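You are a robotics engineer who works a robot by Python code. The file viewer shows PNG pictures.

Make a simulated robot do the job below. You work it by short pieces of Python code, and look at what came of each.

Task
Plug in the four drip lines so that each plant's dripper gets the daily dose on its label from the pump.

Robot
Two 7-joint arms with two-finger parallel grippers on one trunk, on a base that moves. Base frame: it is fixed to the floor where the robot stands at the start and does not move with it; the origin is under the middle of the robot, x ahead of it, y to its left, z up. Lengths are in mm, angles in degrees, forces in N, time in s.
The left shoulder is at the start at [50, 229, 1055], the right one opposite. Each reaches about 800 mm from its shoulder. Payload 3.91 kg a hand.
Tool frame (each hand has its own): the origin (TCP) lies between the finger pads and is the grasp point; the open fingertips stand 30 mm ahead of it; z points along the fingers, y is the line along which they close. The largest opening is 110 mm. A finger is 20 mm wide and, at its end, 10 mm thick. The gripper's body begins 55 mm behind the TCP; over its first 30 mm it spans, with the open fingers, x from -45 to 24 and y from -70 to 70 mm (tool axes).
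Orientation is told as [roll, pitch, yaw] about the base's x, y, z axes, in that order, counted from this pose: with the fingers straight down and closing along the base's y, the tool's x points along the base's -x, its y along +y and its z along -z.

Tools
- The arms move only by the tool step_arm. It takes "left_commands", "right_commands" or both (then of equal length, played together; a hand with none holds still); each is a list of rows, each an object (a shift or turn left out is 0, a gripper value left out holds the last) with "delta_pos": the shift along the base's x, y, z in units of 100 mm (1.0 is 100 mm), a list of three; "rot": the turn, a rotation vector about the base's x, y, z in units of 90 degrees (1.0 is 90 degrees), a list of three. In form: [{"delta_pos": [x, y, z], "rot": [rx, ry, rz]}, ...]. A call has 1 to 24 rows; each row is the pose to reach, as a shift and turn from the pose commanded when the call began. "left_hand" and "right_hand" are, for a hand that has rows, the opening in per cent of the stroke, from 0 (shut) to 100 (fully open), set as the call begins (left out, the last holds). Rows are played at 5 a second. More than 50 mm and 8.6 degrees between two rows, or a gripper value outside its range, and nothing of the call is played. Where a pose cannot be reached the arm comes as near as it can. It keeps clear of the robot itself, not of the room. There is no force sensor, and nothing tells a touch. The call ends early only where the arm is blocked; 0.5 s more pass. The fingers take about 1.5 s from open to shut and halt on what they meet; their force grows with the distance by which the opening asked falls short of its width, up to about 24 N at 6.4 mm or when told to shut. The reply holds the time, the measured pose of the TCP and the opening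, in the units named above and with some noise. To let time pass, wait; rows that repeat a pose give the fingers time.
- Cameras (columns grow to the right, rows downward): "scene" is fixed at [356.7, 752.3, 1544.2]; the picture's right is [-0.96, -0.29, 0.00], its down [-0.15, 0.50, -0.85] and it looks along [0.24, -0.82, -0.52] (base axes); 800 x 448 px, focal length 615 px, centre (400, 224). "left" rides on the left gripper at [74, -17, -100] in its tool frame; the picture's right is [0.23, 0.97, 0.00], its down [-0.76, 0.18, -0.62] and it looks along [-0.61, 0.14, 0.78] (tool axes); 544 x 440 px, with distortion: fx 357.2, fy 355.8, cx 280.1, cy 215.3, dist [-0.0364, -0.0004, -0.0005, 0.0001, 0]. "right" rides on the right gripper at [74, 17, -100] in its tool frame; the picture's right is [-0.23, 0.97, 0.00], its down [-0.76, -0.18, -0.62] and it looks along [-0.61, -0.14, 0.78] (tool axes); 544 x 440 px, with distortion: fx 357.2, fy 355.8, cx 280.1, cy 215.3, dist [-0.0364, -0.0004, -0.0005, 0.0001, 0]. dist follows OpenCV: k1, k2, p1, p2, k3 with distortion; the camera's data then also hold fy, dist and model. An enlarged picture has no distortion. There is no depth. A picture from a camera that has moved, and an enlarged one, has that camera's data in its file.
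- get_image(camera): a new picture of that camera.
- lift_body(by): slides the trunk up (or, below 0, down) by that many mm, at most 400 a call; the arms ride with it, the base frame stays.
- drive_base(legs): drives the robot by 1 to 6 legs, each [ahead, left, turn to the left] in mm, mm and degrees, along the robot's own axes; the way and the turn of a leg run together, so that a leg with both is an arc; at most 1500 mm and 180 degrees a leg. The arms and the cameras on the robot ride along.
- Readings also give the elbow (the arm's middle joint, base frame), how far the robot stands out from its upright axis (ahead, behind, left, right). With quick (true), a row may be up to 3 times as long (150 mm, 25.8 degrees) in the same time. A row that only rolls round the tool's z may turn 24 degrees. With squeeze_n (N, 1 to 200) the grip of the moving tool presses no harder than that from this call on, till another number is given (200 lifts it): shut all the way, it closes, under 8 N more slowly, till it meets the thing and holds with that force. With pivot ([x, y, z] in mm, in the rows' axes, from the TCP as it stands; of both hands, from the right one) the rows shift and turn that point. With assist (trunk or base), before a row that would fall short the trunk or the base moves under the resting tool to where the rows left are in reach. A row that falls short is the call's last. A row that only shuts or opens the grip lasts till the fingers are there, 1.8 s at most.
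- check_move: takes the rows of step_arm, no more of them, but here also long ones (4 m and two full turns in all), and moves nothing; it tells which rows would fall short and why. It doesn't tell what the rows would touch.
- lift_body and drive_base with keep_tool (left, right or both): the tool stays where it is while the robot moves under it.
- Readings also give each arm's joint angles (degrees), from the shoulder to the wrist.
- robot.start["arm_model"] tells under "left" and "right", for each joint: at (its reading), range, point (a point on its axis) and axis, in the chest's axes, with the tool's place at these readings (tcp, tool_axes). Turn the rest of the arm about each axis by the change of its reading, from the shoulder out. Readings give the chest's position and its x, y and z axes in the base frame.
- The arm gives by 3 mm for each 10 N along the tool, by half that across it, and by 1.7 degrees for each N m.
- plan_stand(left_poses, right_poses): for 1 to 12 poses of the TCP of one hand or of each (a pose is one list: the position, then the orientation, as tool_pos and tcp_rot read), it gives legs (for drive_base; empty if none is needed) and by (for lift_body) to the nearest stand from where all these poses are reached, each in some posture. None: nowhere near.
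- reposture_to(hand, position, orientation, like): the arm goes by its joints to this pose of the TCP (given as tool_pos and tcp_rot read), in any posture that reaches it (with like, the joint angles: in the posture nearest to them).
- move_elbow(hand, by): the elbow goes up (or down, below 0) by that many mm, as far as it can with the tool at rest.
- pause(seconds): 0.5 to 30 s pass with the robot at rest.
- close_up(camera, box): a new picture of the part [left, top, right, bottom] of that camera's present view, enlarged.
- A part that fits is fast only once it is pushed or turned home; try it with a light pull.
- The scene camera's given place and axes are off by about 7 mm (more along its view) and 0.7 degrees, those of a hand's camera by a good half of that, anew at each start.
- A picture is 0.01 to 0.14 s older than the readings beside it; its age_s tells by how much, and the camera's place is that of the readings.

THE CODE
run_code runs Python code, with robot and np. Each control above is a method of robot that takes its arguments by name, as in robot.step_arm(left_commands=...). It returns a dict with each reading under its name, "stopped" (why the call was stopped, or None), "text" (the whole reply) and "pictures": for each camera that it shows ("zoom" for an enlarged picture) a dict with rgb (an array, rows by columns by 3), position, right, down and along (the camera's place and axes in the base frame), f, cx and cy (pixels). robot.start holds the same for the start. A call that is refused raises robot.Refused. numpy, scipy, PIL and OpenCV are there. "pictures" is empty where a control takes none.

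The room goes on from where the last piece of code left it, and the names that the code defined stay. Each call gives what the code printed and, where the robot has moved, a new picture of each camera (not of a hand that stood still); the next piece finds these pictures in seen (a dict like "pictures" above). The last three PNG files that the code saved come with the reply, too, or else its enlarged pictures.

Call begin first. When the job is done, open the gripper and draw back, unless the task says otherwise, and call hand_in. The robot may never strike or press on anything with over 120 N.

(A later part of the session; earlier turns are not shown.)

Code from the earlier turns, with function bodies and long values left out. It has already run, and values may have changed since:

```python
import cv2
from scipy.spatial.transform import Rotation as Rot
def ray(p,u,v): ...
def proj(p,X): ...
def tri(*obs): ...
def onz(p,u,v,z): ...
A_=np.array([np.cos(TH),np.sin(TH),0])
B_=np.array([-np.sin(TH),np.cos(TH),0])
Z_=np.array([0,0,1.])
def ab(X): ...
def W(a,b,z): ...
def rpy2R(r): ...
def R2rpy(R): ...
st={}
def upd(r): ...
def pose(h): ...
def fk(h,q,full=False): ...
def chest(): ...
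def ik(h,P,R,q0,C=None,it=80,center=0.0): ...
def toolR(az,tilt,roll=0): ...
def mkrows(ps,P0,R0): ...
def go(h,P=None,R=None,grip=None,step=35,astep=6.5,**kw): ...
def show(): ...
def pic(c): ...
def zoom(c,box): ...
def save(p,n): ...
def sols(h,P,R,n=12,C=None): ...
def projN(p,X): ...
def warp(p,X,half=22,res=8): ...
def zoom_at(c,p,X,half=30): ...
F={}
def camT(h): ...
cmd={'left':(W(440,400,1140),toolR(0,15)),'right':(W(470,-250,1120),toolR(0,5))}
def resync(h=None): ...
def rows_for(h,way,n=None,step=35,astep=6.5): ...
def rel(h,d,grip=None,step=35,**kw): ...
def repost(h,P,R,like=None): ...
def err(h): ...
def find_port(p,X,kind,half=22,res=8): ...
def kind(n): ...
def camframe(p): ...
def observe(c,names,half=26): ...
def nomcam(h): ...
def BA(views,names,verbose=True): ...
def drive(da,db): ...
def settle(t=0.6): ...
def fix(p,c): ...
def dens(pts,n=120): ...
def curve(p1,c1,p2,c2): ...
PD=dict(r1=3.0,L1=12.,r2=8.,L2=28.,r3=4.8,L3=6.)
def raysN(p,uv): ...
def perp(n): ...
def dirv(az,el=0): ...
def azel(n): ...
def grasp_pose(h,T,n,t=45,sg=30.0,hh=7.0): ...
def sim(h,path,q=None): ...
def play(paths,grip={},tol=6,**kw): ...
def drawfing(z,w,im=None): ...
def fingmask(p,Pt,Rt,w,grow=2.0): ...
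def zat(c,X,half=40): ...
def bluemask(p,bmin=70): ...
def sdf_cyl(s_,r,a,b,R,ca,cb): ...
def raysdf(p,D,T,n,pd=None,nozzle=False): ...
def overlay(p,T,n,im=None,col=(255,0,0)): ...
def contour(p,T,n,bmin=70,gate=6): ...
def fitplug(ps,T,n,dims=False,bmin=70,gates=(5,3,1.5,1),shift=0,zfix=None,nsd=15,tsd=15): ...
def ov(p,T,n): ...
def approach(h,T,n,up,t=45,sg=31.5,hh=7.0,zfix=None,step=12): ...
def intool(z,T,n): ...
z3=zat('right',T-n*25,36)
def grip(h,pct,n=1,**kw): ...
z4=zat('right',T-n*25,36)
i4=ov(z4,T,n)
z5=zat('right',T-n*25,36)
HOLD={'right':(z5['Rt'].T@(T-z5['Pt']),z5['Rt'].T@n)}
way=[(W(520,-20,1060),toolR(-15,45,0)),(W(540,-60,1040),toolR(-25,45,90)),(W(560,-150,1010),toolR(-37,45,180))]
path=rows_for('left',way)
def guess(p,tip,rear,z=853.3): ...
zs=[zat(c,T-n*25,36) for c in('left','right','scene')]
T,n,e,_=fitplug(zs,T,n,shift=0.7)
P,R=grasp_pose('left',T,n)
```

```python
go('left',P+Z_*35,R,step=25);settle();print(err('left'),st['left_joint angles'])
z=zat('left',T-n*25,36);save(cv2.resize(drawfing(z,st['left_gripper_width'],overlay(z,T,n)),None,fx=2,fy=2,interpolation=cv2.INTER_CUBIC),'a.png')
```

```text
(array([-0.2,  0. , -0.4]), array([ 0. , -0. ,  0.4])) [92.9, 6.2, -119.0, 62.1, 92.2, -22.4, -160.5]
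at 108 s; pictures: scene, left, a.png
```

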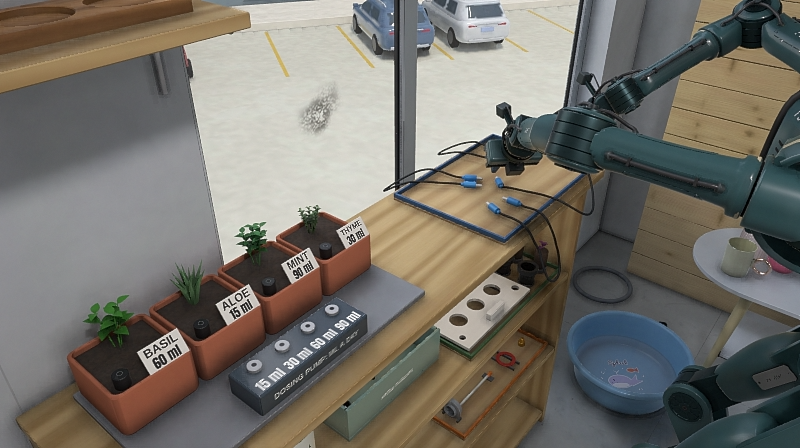

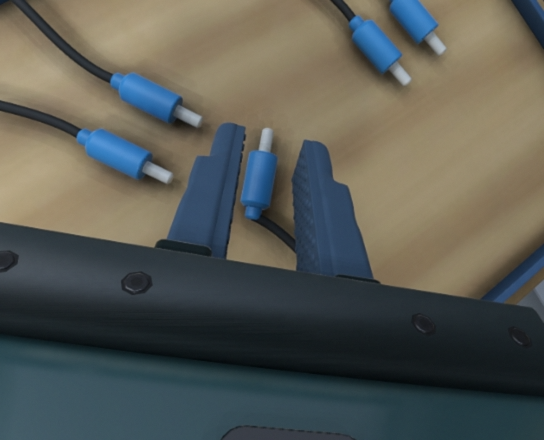

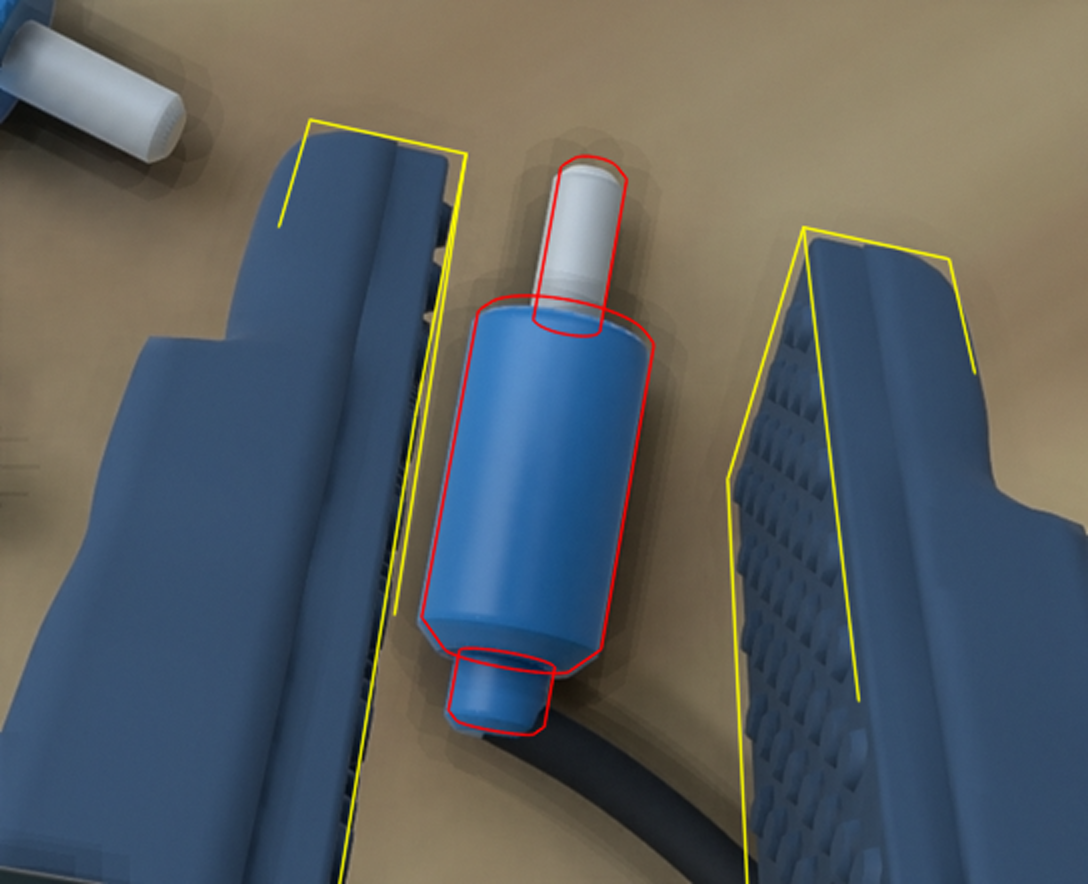

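```python
def pick(h,T,n,t=45,lift=25):
    T,n,z1=approach(h,T,n,8,t=t)
    T,n,z2=approach(h,T,n,-0.3,t=t,step=4)
    z3=zat(h,T-n*25,36);T,n,e,_=fitplug([z3],T,n,nsd=2);print(intool(z3,T,n),e,err(h))
    c=z3['Rt'].T@(T-n*31.5-z3['Pt'])
    if abs(c[1])>2.5 or e>0.15: print('not closing');save(ov(z3,T,n),'a.png');return T,n
    grip(h,0,3);settle()
    rel(h,[0,0,lift],step=6);settle();T=T+Z_*lift
    z5=zat(h,T-n*25,36);T,n,e,_=fitplug([z5],T,n,nsd=3);print(intool(z5,T,n),e,st[h+'_gripper_width'])
    HOLD[h]=(z5['Rt'].T@(T-z5['Pt']),z5['Rt'].T@n)
    save(np.hstack([z1['im'],ov(z3,T-Z_*lift,n),ov(z5,T,n)]),'a.png');return T,n
T,n=pick('left',T,n);show()
```

```text
plug [ 675.7 -293.6  852.4] (-43.7, 0.9) 0.06 262 move [ -0.9   1.  -27.5]
plug [ 674.4 -292.9  853.2] (-43.7, -0.3) 0.07 271 move [-0.8  0.2 -7.2]
('c', array([-5. , -0.4, 24.4]), 'tip', array([17.2, -0.6, 46.8]), 'ang xz', 44.8, 'y', -0.4) 0.06 (array([-0.6, -0. , -0.4]), array([-0. ,  0. , -0.2]))
('c', array([-5.9, -0.2, 26.2]), 'tip', array([15.7, -0.1, 49.2]), 'ang xz', 43.2, 'y', 0.2) 0.06 13.5
left ab [ 643.1 -261.5  899. ] rpy [0.1, 45.0, 113.1] w 13.5 q [90.5, 6.2, -118.2, 60.9, 91.0, -21.8, -161.7] elbow [ 357.4   35.8 1153.4]
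right ab [ 591.4 -424.6  938.2] rpy [-0.3, 45.2, 146.8] w 13.7 q [103.8, 38.1, -124.6, 100.6, 44.2, -55.6, -83.7] elbow [ 299.3 -616.3 1208.2]
chest [  -1.7 -210.4 1159.4] base [-80.7, -193.5, -23.0] t 114.2
at 114 s; pictures: scene, left, a.png
```

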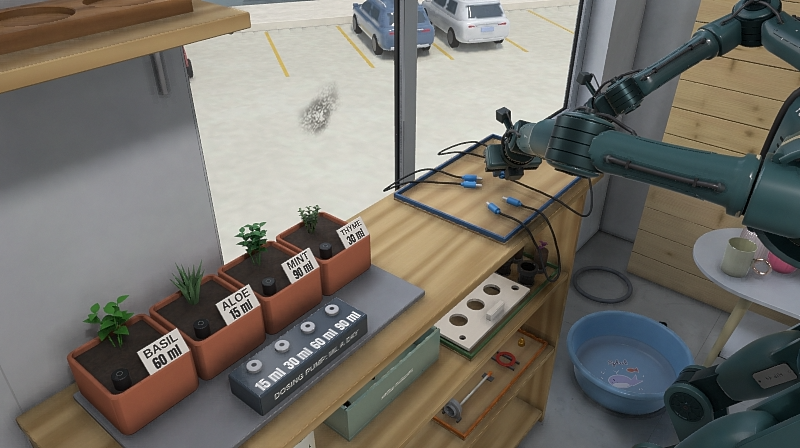

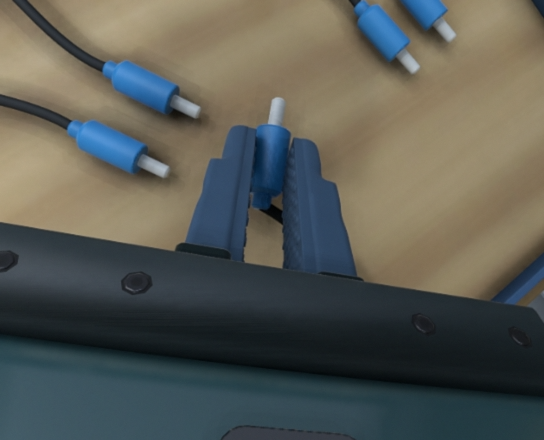

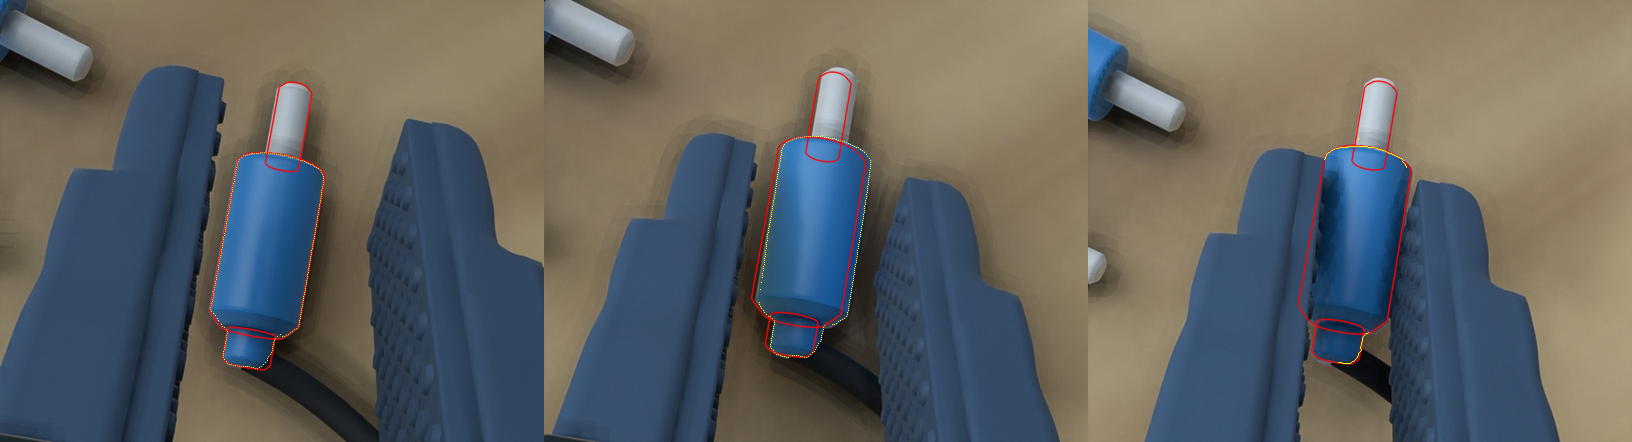

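```python
def both(wl,wr,step=30,astep=6.5,**kw):
    pl,pr=[],[];keep=dict(cmd)
    for a,b in zip(wl,wr):
        k=max(len(rows_for('left',[a],step=step,astep=astep)),len(rows_for('right',[b],step=step,astep=astep)))
        l,r=rows_for('left',[a],n=k),rows_for('right',[b],n=k);pl+=l;pr+=r;cmd['left']=l[-1];cmd['right']=r[-1]
    cmd.update(keep);return play({'left':pl,'right':pr},**kw)
both([(W(600,-220,990),toolR(-25,45,180)),(W(570,-100,1070),toolR(0,45,180))],[(W(590,-410,1000),toolR(-5,45,-180)),(W(570,-320,1070),toolR(0,45,-180))],step=20,astep=5);settle()
save(pic('scene'),'a.png')
both([(None,toolR(0,45,90)),(None,toolR(0,45,0))],[(None,toolR(0,45,-90)),(None,toolR(0,45,0))]);settle(1);show()
save(zoom('scene',[380,0,640,200]),'b.png')
```

```text
left ab [ 570.6  -99.4 1070. ] rpy [0.0, -44.9, -23.2] w 13.5 q [99.9, 33.9, -94.6, 103.9, 54.9, -74.8, 75.9] elbow [ 313.1  175.  1206.5]
right ab [ 571.8 -319.7 1069.2] rpy [-0.2, -44.6, -22.8] w 13.7 q [91.7, 33.5, -84.6, 103.5, 50.7, -80.7, 71.7] elbow [ 320.9 -595.1 1173.5]
chest [  -1.4 -210.8 1163.4] base [-80.7, -193.5, -23.0] t 126.4
at 126 s; pictures: scene, right, left, a.png, b.png
```

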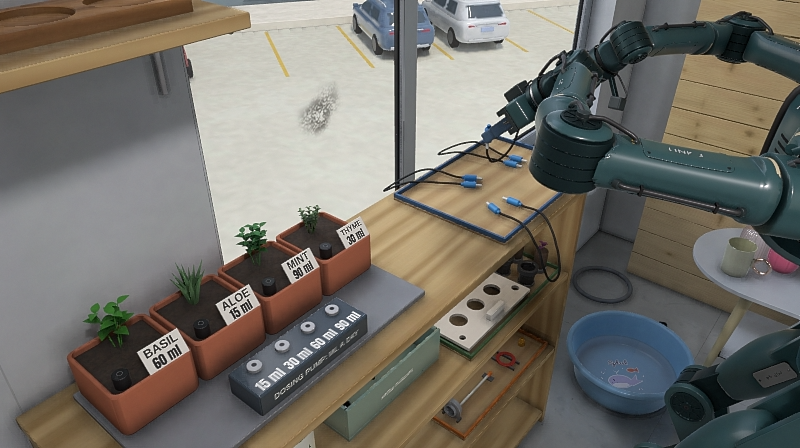

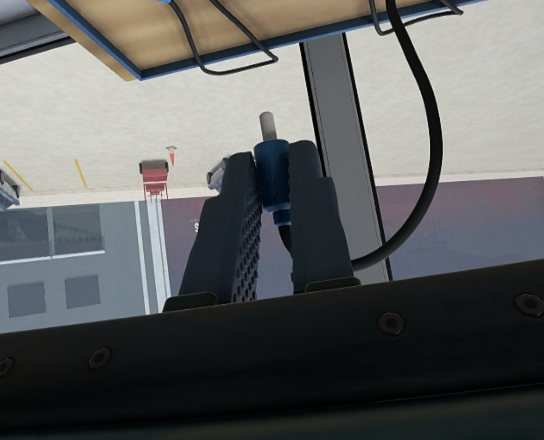

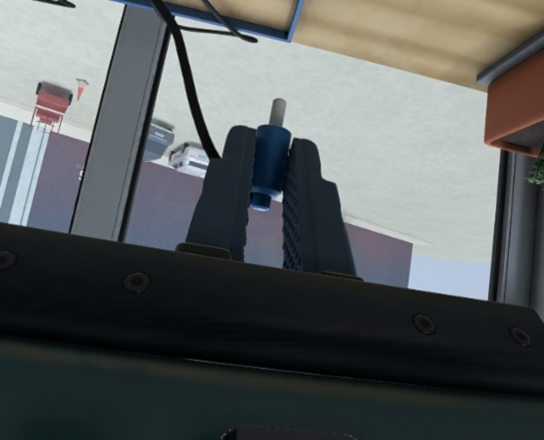

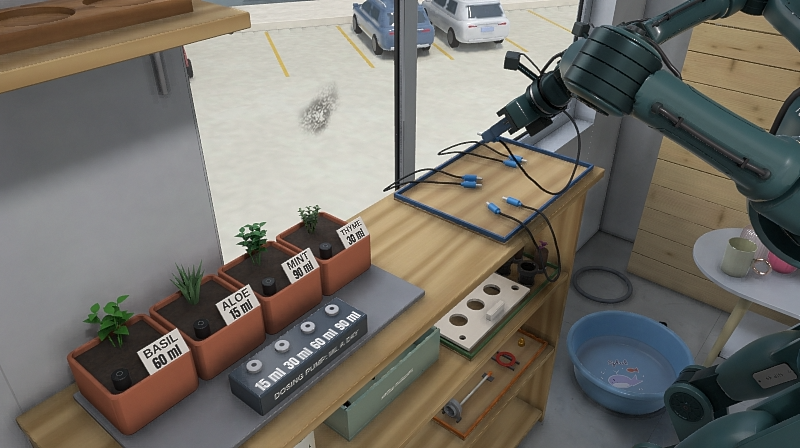

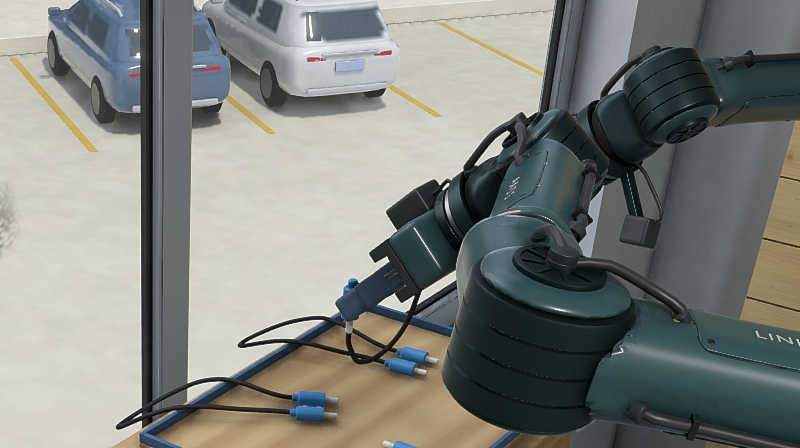

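```python
both([(W(550,-100,1090),None)],[(W(550,-320,1090),None)])
drive(0,690);show()
def fingboxes(Pt,Rt,w):
    B=[]
    for sg in(1,-1):
        for lo,hi in[((-10.5,w/2-0.3,10),(10.5,w/2+11,30.3)),((-12,w/2-0.3,-55),(12,w/2+17,14))]:
            lo,hi=np.array(lo),np.array(hi)
            if sg<0:lo,hi=np.array([lo[0],-hi[1],lo[2]]),np.array([hi[0],-lo[1],hi[2]])
            B.append((Pt,Rt,lo,hi))
    B.append((Pt,Rt,np.array([-25,-70,-140.]),np.array([24,70,-55.])));return B
def occluded(p,D,dist,grow=0.4):
    oc=np.zeros(len(D),bool)
    for Pt,Rt,lo,hi in p.get('boxes',[]):
        o=Rt.T@(p['position']-Pt);d=D@Rt;d=np.where(np.abs(d)<1e-9,1e-9,d)
        t1,t2=(lo-grow-o)/d,(hi+grow-o)/d;tn=np.minimum(t1,t2).max(1);tf=np.maximum(t1,t2).min(1)
        oc|=(tn<tf)&(tn>0)&(tn<dist+3)
    return oc
def silh(p,T,n):
    u,v=perp(n);th=np.linspace(0,2*np.pi,72)[:,None];pd=PD;a=pd['L1'];b=a+pd['L2'];c=b+pd['L3'];r1,r2,r3=pd['r1'],pd['r2'],pd['r3'];H=[]
    for prof in [[(0,r1-.8),(.8,r1),(a+1,r1)],[(a,r2-.6),(a+.6,r2),(b-2.2,r2),(b,r2-2.2)],[(b-1,r3),(c-.7,r3),(c,r3-.7)]]:
        X=np.vstack([T-n*s_+r*(np.cos(th)*u+np.sin(th)*v) for s_,r in prof]);H.append(cv2.convexHull(projN(p,X).astype(np.float32)))
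    dist=np.linalg.norm(T-n*25-p['position']);px=p['f']/dist;U=[];Nn=[]
    for i,h in enumerate(H):
        q=h[:,0];q=np.vstack([q,q[:1]]);L=np.linalg.norm(np.diff(q,axis=0),axis=1).sum();s_=dens(q,int(L/px/0.5))[:-1]
        t=np.roll(s_,-1,0)-np.roll(s_,1,0);nn=np.c_[t[:,1],-t[:,0]];nn/=np.linalg.norm(nn,axis=1,keepdims=True);nn*=np.sign(((s_-s_.mean(0))*nn).sum(1))[:,None]
        k=np.array([all(cv2.pointPolygonTest(g,(float(x),float(y)),True)<-0.3*px for j,g in enumerate(H) if j!=i) for x,y in s_])
        U.append(s_[k]);Nn.append(nn[k])
    U,Nn=np.vstack(U),np.vstack(Nn);h,w=p['rgb'].shape[:2]
    k=~occluded(p,raysN(p,U),dist)&(U[:,0]>8)&(U[:,0]<w-8)&(U[:,1]>8)&(U[:,1]<h-8)
    if p.get('zmin') is not None:
        D=raysN(p,U);X=p['position']+D*(D@(T-p['position']))[:,None];k&=(-(X-T)@n)>p['zmin']
    return U[k],Nn[k],px
def grads(p):
    if 'G' not in p:
        im=cv2.GaussianBlur(np.sqrt(p['rgb'].astype(np.float32)+8),(0,0),1.1)
        p['G']=(np.gradient(im,axis=1),np.gradient(im,axis=0))
    return p['G']
def gsample(p,U,Nn):
    gx,gy=grads(p);sh=U.shape[:-1];mx,my=U[...,0].reshape(sh[0],-1).astype(np.float32),U[...,1].reshape(sh[0],-1).astype(np.float32)
    a,b=cv2.remap(gx,mx,my,cv2.INTER_LINEAR),cv2.remap(gy,mx,my,cv2.INTER_LINEAR)
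    return np.linalg.norm(a*Nn[:,0,None,None]+b*Nn[:,1,None,None],axis=-1).reshape(sh)
def coarse(p,T,n,rad=3):
    U,Nn,px=silh(p,T,n);g=np.arange(-rad,rad+.01,max(0.15,0.8/px))*px;O=np.stack(np.meshgrid(g,g),-1).reshape(-1,2)
    sc=np.minimum(gsample(p,U[:,None]+O[None],Nn),0.5).mean(0);o=O[sc.argmax()]/px
    return o[0]*p['right']+o[1]*p['down']
def edges(p,T,n,rad):
    U,Nn,px=silh(p,T,n);R=max(rad*px,2);t=np.arange(-R,R+.01,0.25)
    g=gsample(p,U[:,None]+t[None,:,None]*Nn[:,None],Nn);j=(g*np.exp(-0.5*(t/R)**2)).argmax(1);k=(j>0)&(j<len(t)-1)&(g[np.arange(len(j)),j]>0.1)
    return (U+t[j][:,None]*Nn)[k]
def fit2(ps,T,n,rad=3,shift=0,nsd=4,tsd=5,sig=0.4):
    T=np.array(T,float);n=np.array(n,float);n/=np.linalg.norm(n);u,v=perp(n);c0=T-n*26;n0=n.copy();N=len(ps)
    sh=shift if np.ndim(shift) else [shift]*N
    sd=np.r_[[tsd]*3,[nsd/2]*2,np.repeat([max(x,1e-4) for x in sh],3)];x=np.zeros(len(sd));act=np.where(sd>1e-3)[0]
    def un(x):
        m=n0+x[3]/30*u+x[4]/30*v;m/=np.linalg.norm(m);return c0+x[:3]+m*26,m
    def res(x):
        t,m=un(x);return np.concatenate([raysdf(p,D,t+x[5+3*i:8+3*i],m,nozzle=True) for i,(p,D) in enumerate(zip(ps,U))])
    for k,gate in enumerate((1.2,0.9,0.6,0.4)):
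        T,n=un(x)
        for i,p in enumerate(ps):
            t=T+x[5+3*i:8+3*i]
            if k<2:t=t+coarse(p,t,n,rad if k==0 else 1.2)
            p['uv']=edges(p,t,n,gate)
        U=[raysN(p,p['uv']) for p in ps]
        for it in range(3):
            f=res(x);J=np.zeros((len(f),len(x)))
            for j in act:
                e=np.zeros(len(x));e[j]=0.05;J[:,j]=(res(x+e)-f)/0.05
            w=1/(1+(f/(gate/4 if (k or it>1) else 2))**2)/sig**2
            H=J.T@(J*w[:,None])+np.diag(1/sd**2);x-=np.linalg.solve(H,J.T@(w*f)+x/sd**2)
    T,n=un(x);o=0;es=[]
    for i,p in enumerate(ps):p['E']=x[5+3*i:8+3*i];m=len(p['uv']);es.append((m,round(float(np.median(np.abs(f[o:o+m]))),2) if m else None));o+=m
    return T,n,es
_zat=zat
def zat(c,X,half=40):
    z=_zat(c,X,half);z['boxes']=[]
    for h in('left','right'):
        z['boxes']+=fingboxes(*((z['Pt'],z['Rt']) if h==c else pose(h)),st[h+'_gripper_width'])
    return z
def held(h,z=None):
    P,R=(z['Pt'],z['Rt']) if z is not None else pose(h);return P+R@HOLD[h][0],R@HOLD[h][1]
ims=[]
for h in('left','right'):
    T,n=held(h);z=zat(h,T-n*22,30);T,n,e=fit2([z],*held(h,z));print(h,intool(z,T,n),e);ims.append(ov(z,T,n))
save(np.hstack(ims),'a.png')
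```

```text
left ab [ 549.8  591.5 1088.7] rpy [0.1, -44.9, -23.1] w 13.5 q [101.9, 35.1, -92.9, 107.9, 57.0, -78.2, 76.8] elbow [ 307.6  871.4 1216.9]
right ab [ 549.6  371.5 1089.6] rpy [-0.2, -44.6, -22.8] w 13.7 q [93.5, 34.5, -82.9, 107.5, 52.8, -84.4, 72.9] elbow [ 316.7   90.1 1180.1]
chest [  -2.5  480.7 1163.2] base [181.0, 442.8, -22.6] t 134.3
left ('c', array([-5.8, -0.1, 25.6]), 'tip', array([17. ,  0.1, 47.3]), 'ang xz', 46.2, 'y', 0.4) [(97, 0.07)]
right ('c', array([-5.4, -0.3, 25.9]), 'tip', array([17.6, -0.3, 47.4]), 'ang xz', 46.8, 'y', 0.1) [(92, 0.06)]
at 134 s; pictures: scene, right, left, a.png
```

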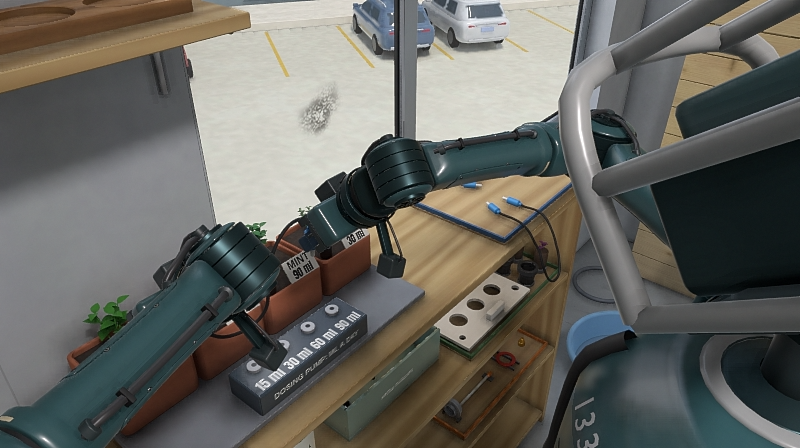

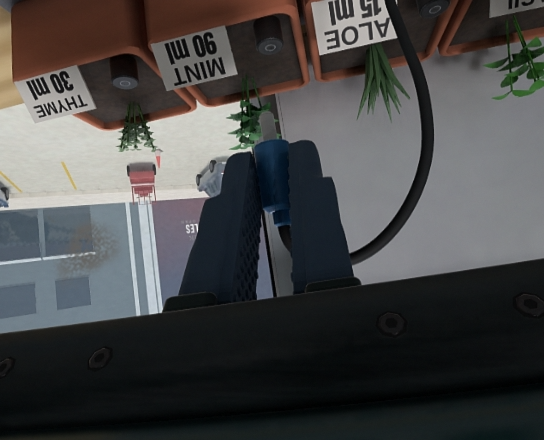

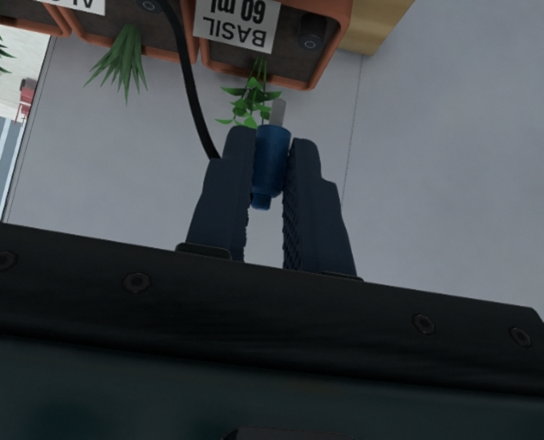

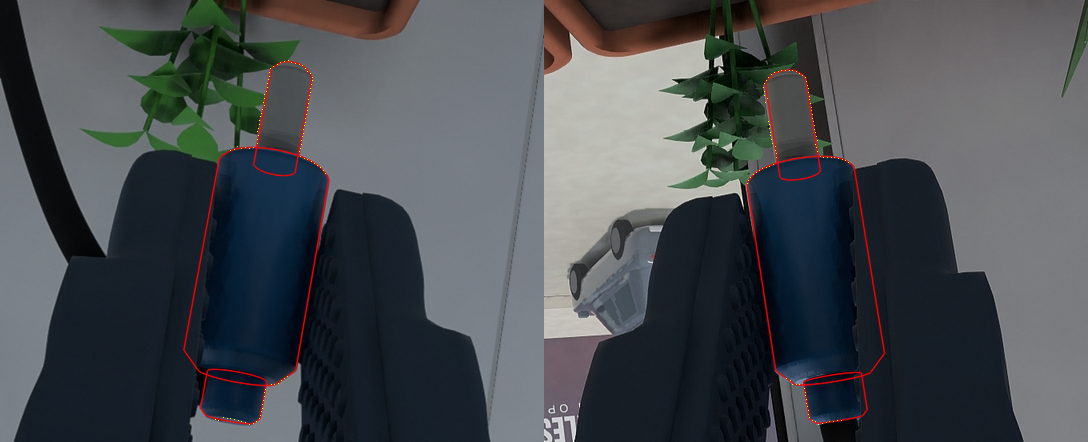

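```python
HOLD['left']=(np.array([16.7,0.,47.5]),np.array([np.sin(np.radians(45.5)),0,np.cos(np.radians(45.5))]))
HOLD['right']=(np.array([17.3,-0.3,47.6]),np.array([np.sin(np.radians(45.7)),0,np.cos(np.radians(45.7))]))
def align(a,b):
    c=np.cross(a,b);s_=np.linalg.norm(c);return np.eye(3) if s_<1e-9 else Rot.from_rotvec(c/s_*np.arctan2(s_,a@b)).as_matrix()
def tippose(h,X,az):
    t,m=HOLD[h];R=toolR(az,90-np.degrees(np.arctan2(m[0],m[2])));R=align(R@m,-Z_)@R;return X-R@t,R
both([tippose('left',W(590,710,1050),-40),tippose('left',W(590,720,1050),-40)],[tippose('right',F['aloe']+W(-50,0,80),0),tippose('right',F['aloe']+Z_*35,0)],step=20,astep=5);settle(1);show()
def look(h,name,cams,half=42,up=22):
    T,n=held(h);X=(F[name]+T-n*47)/2
    return [zat(c,X,max(half,np.linalg.norm(F[name]-T+n*47)/2+8)) for c in cams]
zs=look('right','aloe',['right','left','scene'])
save(np.hstack([overlay(p,*held('right'))[:440] for p in zs]),'a.png')
```

```text
left ab [ 573.   732.9 1096.3] rpy [0.1, -45.6, -63.3] w 13.5 q [93.7, 61.2, -85.0, 95.3, 97.8, -52.6, -7.4] elbow [ 210.7  971.7 1186.8]
right ab [ 662.6  491.4 1022.8] rpy [0.0, -45.5, -23.2] w 13.7 q [85.4, 5.1, -85.8, 64.6, 43.3, -69.8, 66.6] elbow [ 357.   243.2 1149.8]
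chest [  -2.6  479.7 1173.6] base [181.0, 442.8, -22.6] t 138.3
at 138 s; pictures: scene, right, left, a.png
```

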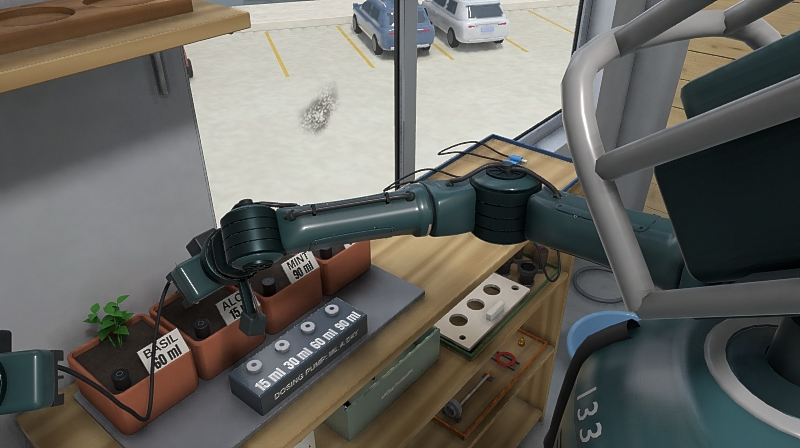

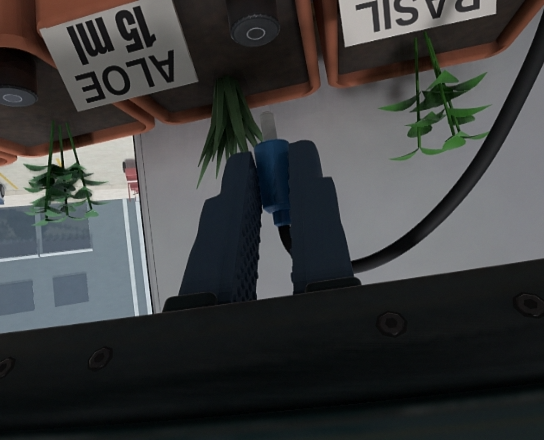

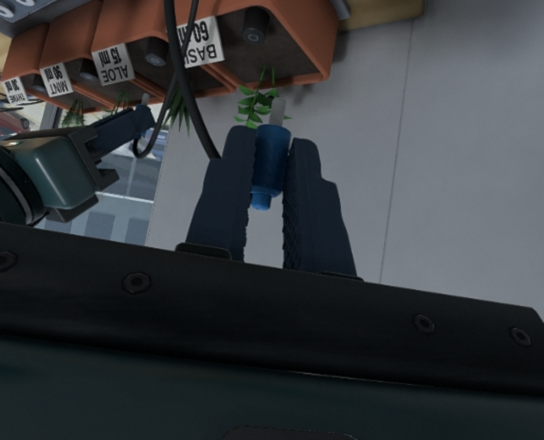

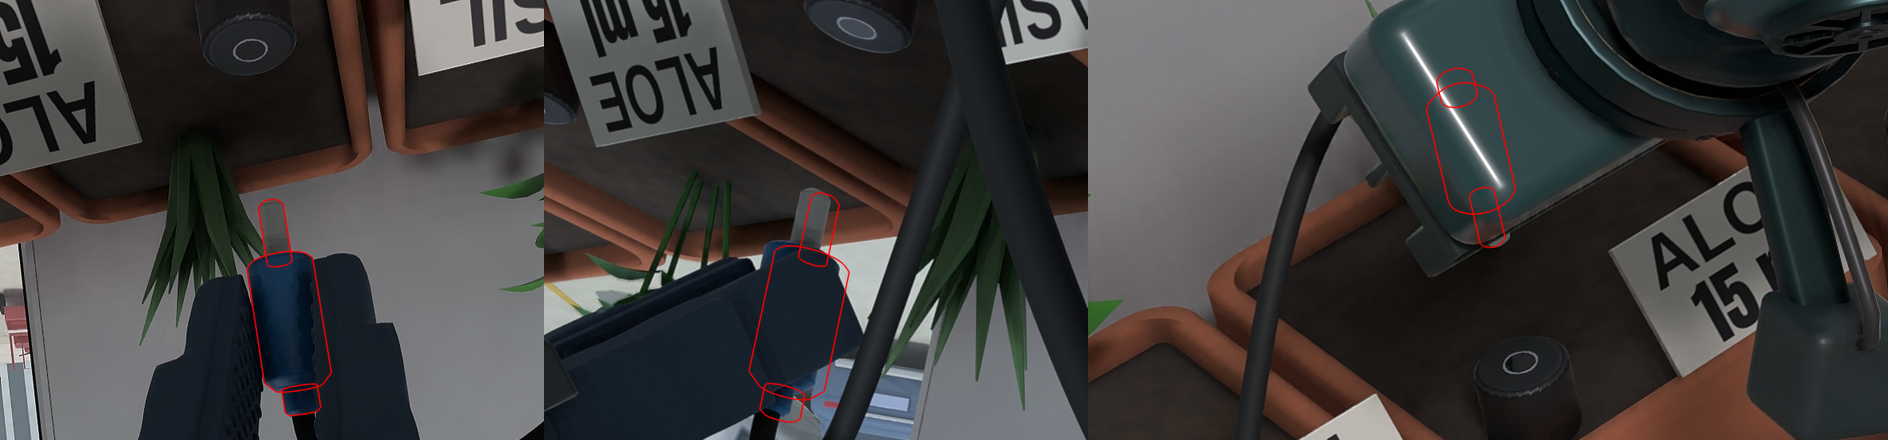

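```python
def find_port(p,X,kind,half=16,res=8):
    im,G=warp(p,X,half,res);g=im.astype(np.float32).mean(2)
    k=np.arange(-9*res,9*res+1)/res;r=np.hypot(*np.meshgrid(k,k));best=None
    Ts=[(np.exp(-((r-3.95)/0.55)**2),r<6.5)]
    if kind=='p':Ts=[(np.clip((r-3.3)/0.5,0,1),r<7.5)]
    for T,m in Ts:
        T=T.astype(np.float32);m=m.astype(np.float32);Tn=(T-(T*m).sum()/m.sum())*m
        num=cv2.filter2D(g,-1,Tn);mu=cv2.filter2D(g,-1,m/m.sum());var=np.maximum(cv2.filter2D(g*g,-1,m/m.sum())-mu*mu,2)
        sc=num/np.sqrt(var*m.sum()*(Tn**2).sum());b=6*res
        sc[:b]=0;sc[-b:]=0;sc[:,:b]=0;sc[:,-b:]=0
        i,j=np.unravel_index(sc.argmax(),sc.shape)
    return G[i,j],float(sc[i,j]),im
def ring(p,X,im):
    th=np.linspace(0,2*np.pi,40)[:,None]
    for r in(3.5,10.3):cv2.polylines(im,[(projN(p,X+r*(np.cos(th)*A_+np.sin(th)*B_))*16).astype(np.int32)],True,(0,255,0),1,cv2.LINE_AA,4)
    return im
def upright(p,im):
    im=im[:440,:544] if p['c']!='scene' else im[:440,128:672]
    return cv2.rotate(np.ascontiguousarray(im),cv2.ROTATE_180) if p['down'][2]>0 else im
def measure(h,name,cams,fn='a.png',half=36):
    zs=look(h,name,cams,half=half);use=[]
    for p in zs:
        X,q,_=find_port(p,F[name],kind(name));d=X-p['position'];d/=np.linalg.norm(d);e=F[name]-X;e-=d*(e@d)
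        print('  ',p['c'],'port q',round(q,2),'shift',ab(e))
        if q>0.55 and np.linalg.norm(e)<5:
            p['position']=p['position']+e;p['boxes']=[(b[0]+(e if i//5==('left','right','scene').index(p['c']) else 0),)+b[1:] for i,b in enumerate(p['boxes'])]
            if 'Pt' in p:p['Pt']=p['Pt']+e
            use.append(p)
    T,n=held(h,zs[0]);T,n,es=fit2(use,T,n)
    m=ab(n);print('tip-port',ab(T-F[name]),'lean a,b deg',np.degrees(m[:2]),es,intool(zs[0],T,n))
    save(np.hstack([upright(p,ring(p,F[name],ov(p,T,n))) for p in zs]),fn);return T,n,zs
def correct(h,name,T,n,up,rot=True,step=8):
    P,R=cmd[h];Q=align(n,-Z_) if rot else np.eye(3);arm=R@HOLD[h][0]
    go(h,P+(F[name]+Z_*up-T)+arm-Q@arm,Q@R,step=step);settle()
T,n,zs=measure('right','aloe',['right','left'])
correct('right','aloe',T,n,6)
T,n,zs=measure('right','aloe',['right','left'],'b.png')
```

```text
right port q 0.81 shift [-0.  -0.6  0.1]
   left port q 0.68 shift [0.9 0.2 0.7]
tip-port [-0.5 -0.9 36.9] lean a,b deg [ 0.1 -0.3] [(94, 0.08), (79, 0.08)] ('c', array([-4.5, -0.1, 24.5]), 'tip', array([18. , -0.3, 46.6]), 'ang xz', 45.4, 'y', -0.3)
   right port q 0.73 shift [-0.2 -0.  -0.5]
   left port q 0.49 shift [0.4 0.  0.4]
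tip-port [-0.6 -0.1  5. ] lean a,b deg [-0.7 -0.1] [(95, 0.09)] ('c', array([-5.3, -0.4, 25.7]), 'tip', array([17.5, -0.4, 47.5]), 'ang xz', 46.2, 'y', -0.1)
at 140 s; pictures: scene, right, a.png, b.png
```

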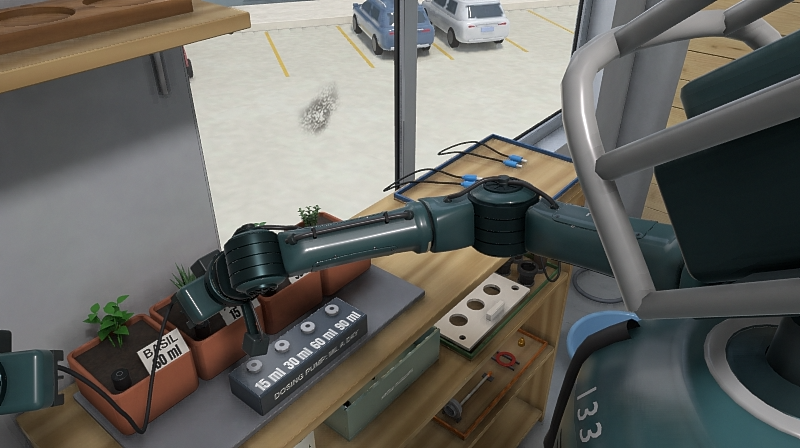

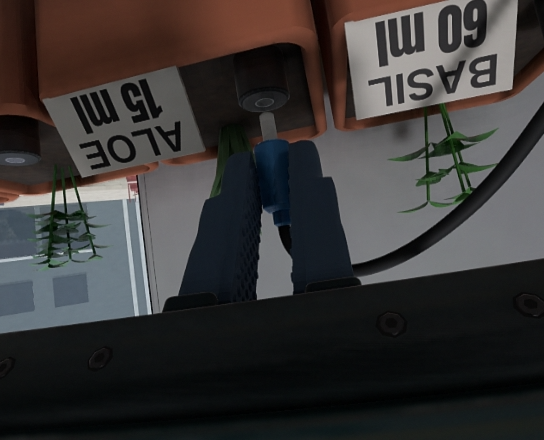

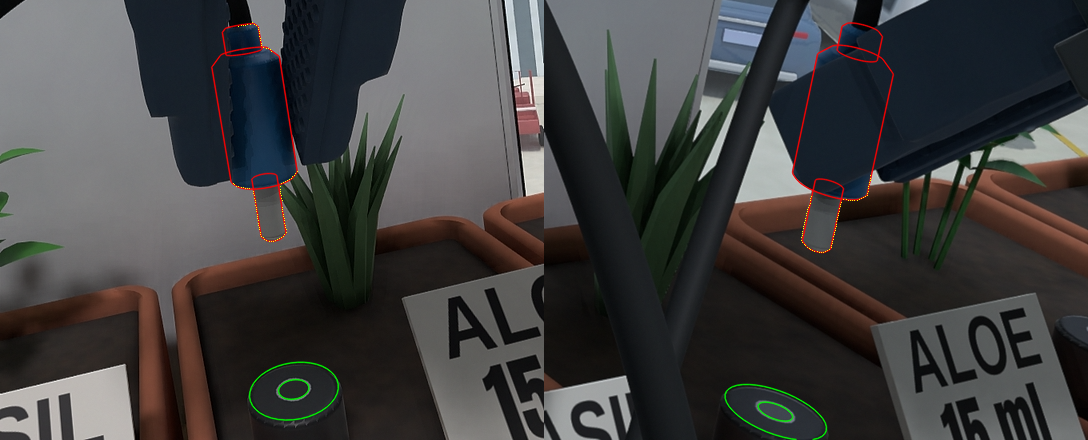

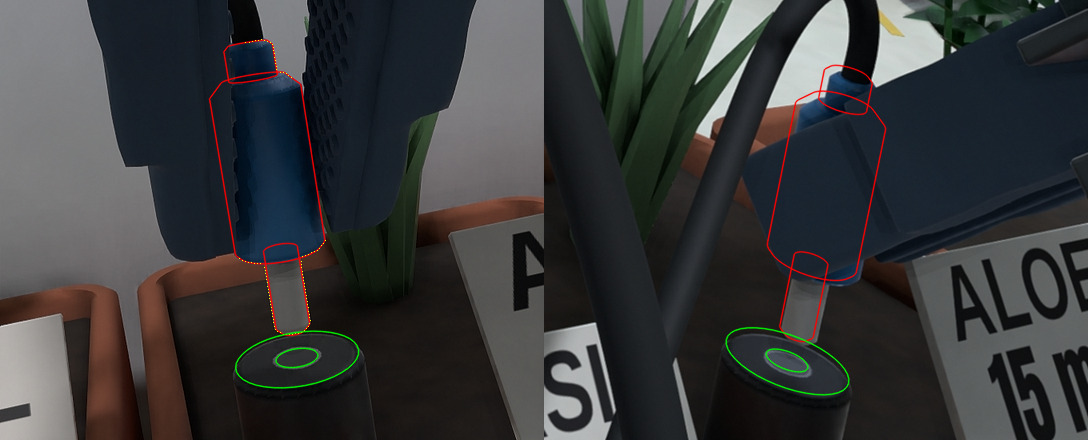

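```python
def measure(h,name,cams,fn='a.png',half=36,zmin=None):
    zs=look(h,name,cams,half=half);use=[]
    for p in zs:
        X,q,_=find_port(p,F[name],kind(name));d=X-p['position'];d/=np.linalg.norm(d);e=F[name]-X;e-=d*(e@d)
        print('  ',p['c'],'port q',round(q,2),'shift',ab(e))
        if q>0.4 and np.linalg.norm(e)<5:
            p['position']=p['position']+e;p['boxes']=[(b[0]+(e if i//5==('left','right','scene').index(p['c']) else 0),)+b[1:] for i,b in enumerate(p['boxes'])]
            if 'Pt' in p:p['Pt']=p['Pt']+e
            use.append(p)
    T,n=held(h,zs[0]);T,n,es=fit2(use,T,n)
    m=ab(n);print('tip-port',ab(T-F[name]),'lean a,b deg',np.degrees(m[:2]),es,intool(zs[0],T,n))
    save(np.hstack([upright(p,ring(p,F[name],ov(p,T,n))) for p in zs]),fn);return T,n,zs
def snap(h,name,cams,fn,half=30):
    zs=[zat(c,F[name]+Z_*14,half) for c in cams];save(np.hstack([upright(p,p['rgb']) for p in zs]),fn);return zs
T,n,zs=measure('right','aloe',['right','left'])
print(err('right'))
correct('right','aloe',T,n,-4,rot=False,step=2);print(err('right'))
zs=snap('right','aloe',['right','left'],'b.png')
```

```text
right port q 0.73 shift [-0.2 -0.  -0.5]
   left port q 0.49 shift [0.4 0.  0.4]
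tip-port [-1.1  0.   5.2] lean a,b deg [ 0.2 -0.2] [(95, 0.13), (81, 0.09)] ('c', array([-4.7, -0.2, 24.9]), 'tip', array([17.7, -0.3, 47.1]), 'ang xz', 45.3, 'y', -0.2)
(array([-0.2, -0.1,  0.6]), array([-0.2,  0.2, -0.2]))
(array([ 0.1, -0. ,  0.5]), array([-0.2,  0.1, -0. ]))
at 142 s; pictures: scene, right, a.png, b.png
```

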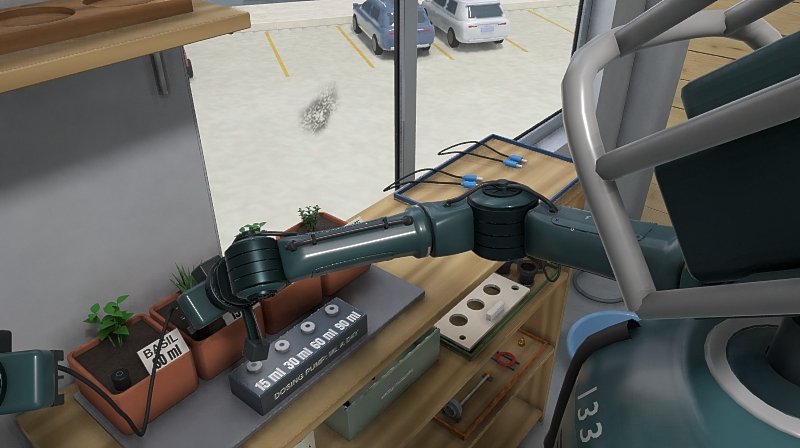

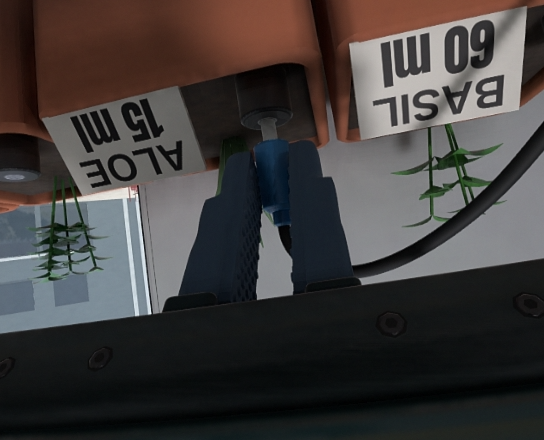

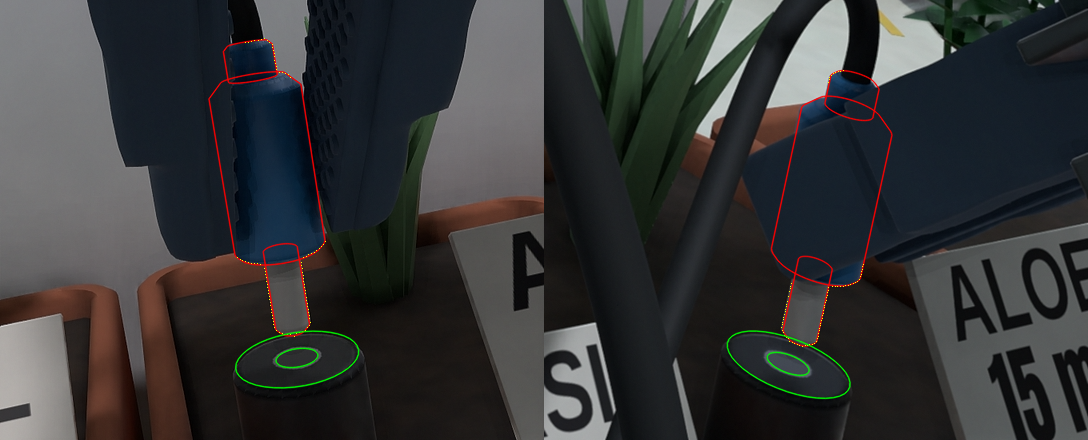

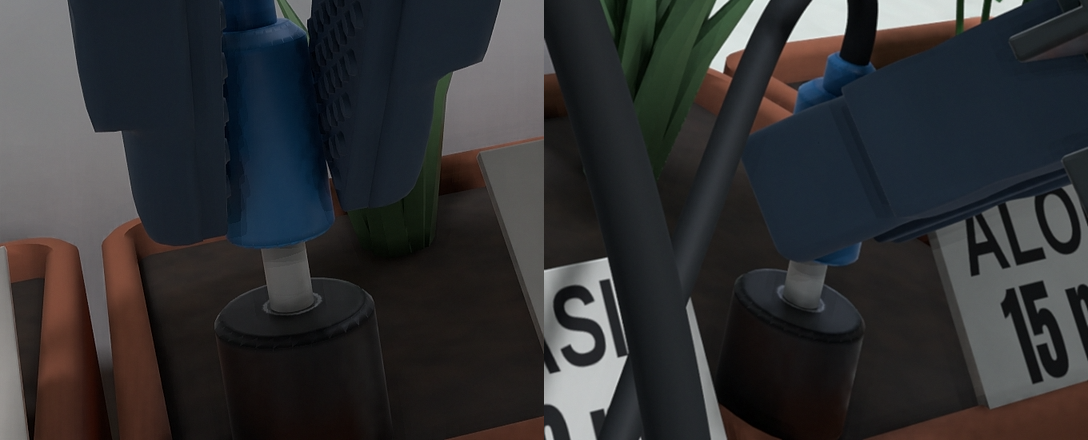

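```python
rel('right',[0,0,-6],step=1.5);settle();print(err('right'));za=snap('right','aloe',['right','left'],'a.png',24)
rel('right',[0,0,-4],step=1);settle();print(err('right'));zb=snap('right','aloe',['right','left'],'b.png',24)
```

```text
(array([-1.1, -0.5,  0.4]), array([ 0. , -0.3, -0.2]))
(array([-1.2, -1.3,  4.8]), array([-0.1, -0.3, -0.2]))
at 145 s; pictures: scene, right, a.png, b.png
```

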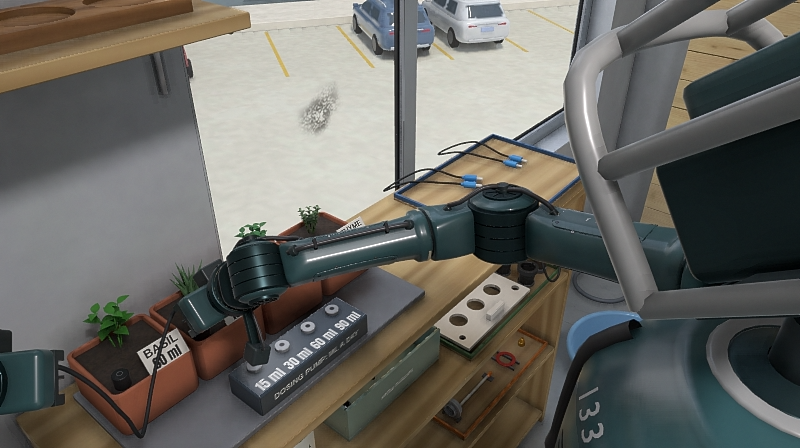

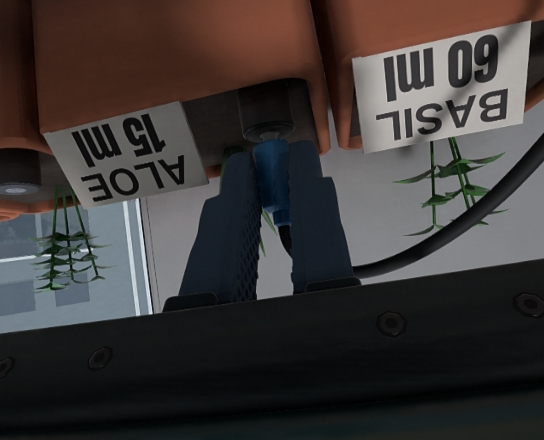

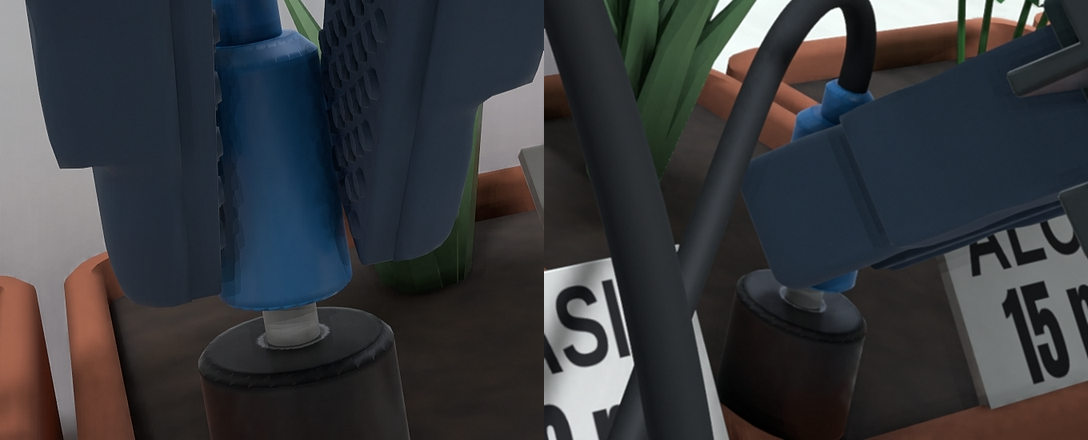

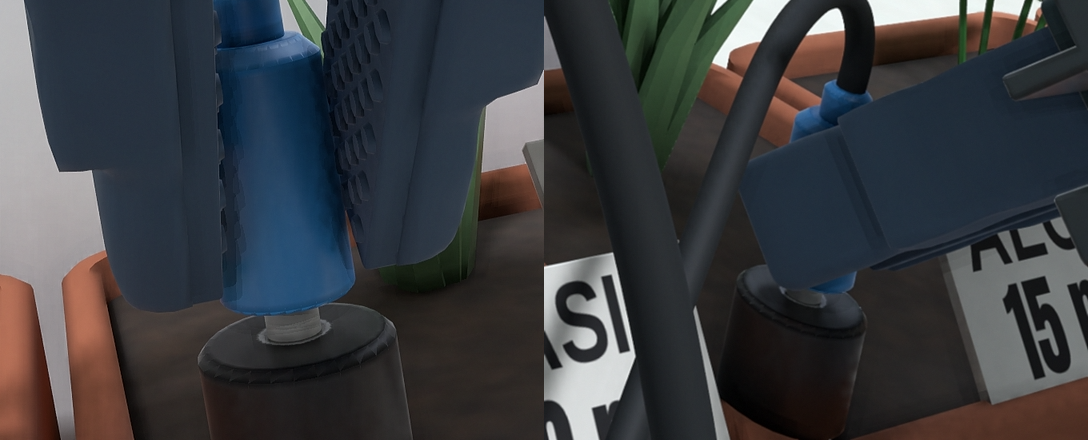

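```python
def rim_shift(p,name,rad=3):
    th=np.linspace(0,2*np.pi,80,endpoint=False)[:,None];r=RIM[kind(name)]
    e=np.cos(th)*A_+np.sin(th)*B_;return e
def depth(h,name):
    z=zat(h,F[name]+Z_*18,30);z['zmin']=12;T,n,es=fit2([z],*held(h,z),rad=2,nsd=2,tsd=2)
    return z,T,n
ims=[]
for d in [(1.4,0,0),(0.5,0,-1.5),(0.5,0,-1.5)]:
    rel('right',W(*d),step=0.7);settle();z,T,n=depth('right','aloe');print(err('right'),'tip',ab(T-F['aloe']),intool(z,T,n)[:2]);ims.append(upright(z,z['rgb']))
save(np.hstack(ims),'a.png')
```

```text
(array([-2.5, -1.4,  4.6]), array([-0. , -0.3, -0.1])) tip [ 0.5 -0.6 -9.8] ('c', array([-5. , -0.3, 25.4]))
(array([-2.2, -0.2,  5.3]), array([-0.1, -0.2, -0.1])) tip [  1.3   0.2 -10.5] ('c', array([-4.9, -0.3, 25.4]))
(array([-2.8,  0.2,  2.6]), array([ 0. ,  0. , -0.2])) tip [  1.1   0.3 -14.6] ('c', array([-5. , -0.3, 25.4]))
at 149 s; pictures: scene, right, a.png
```

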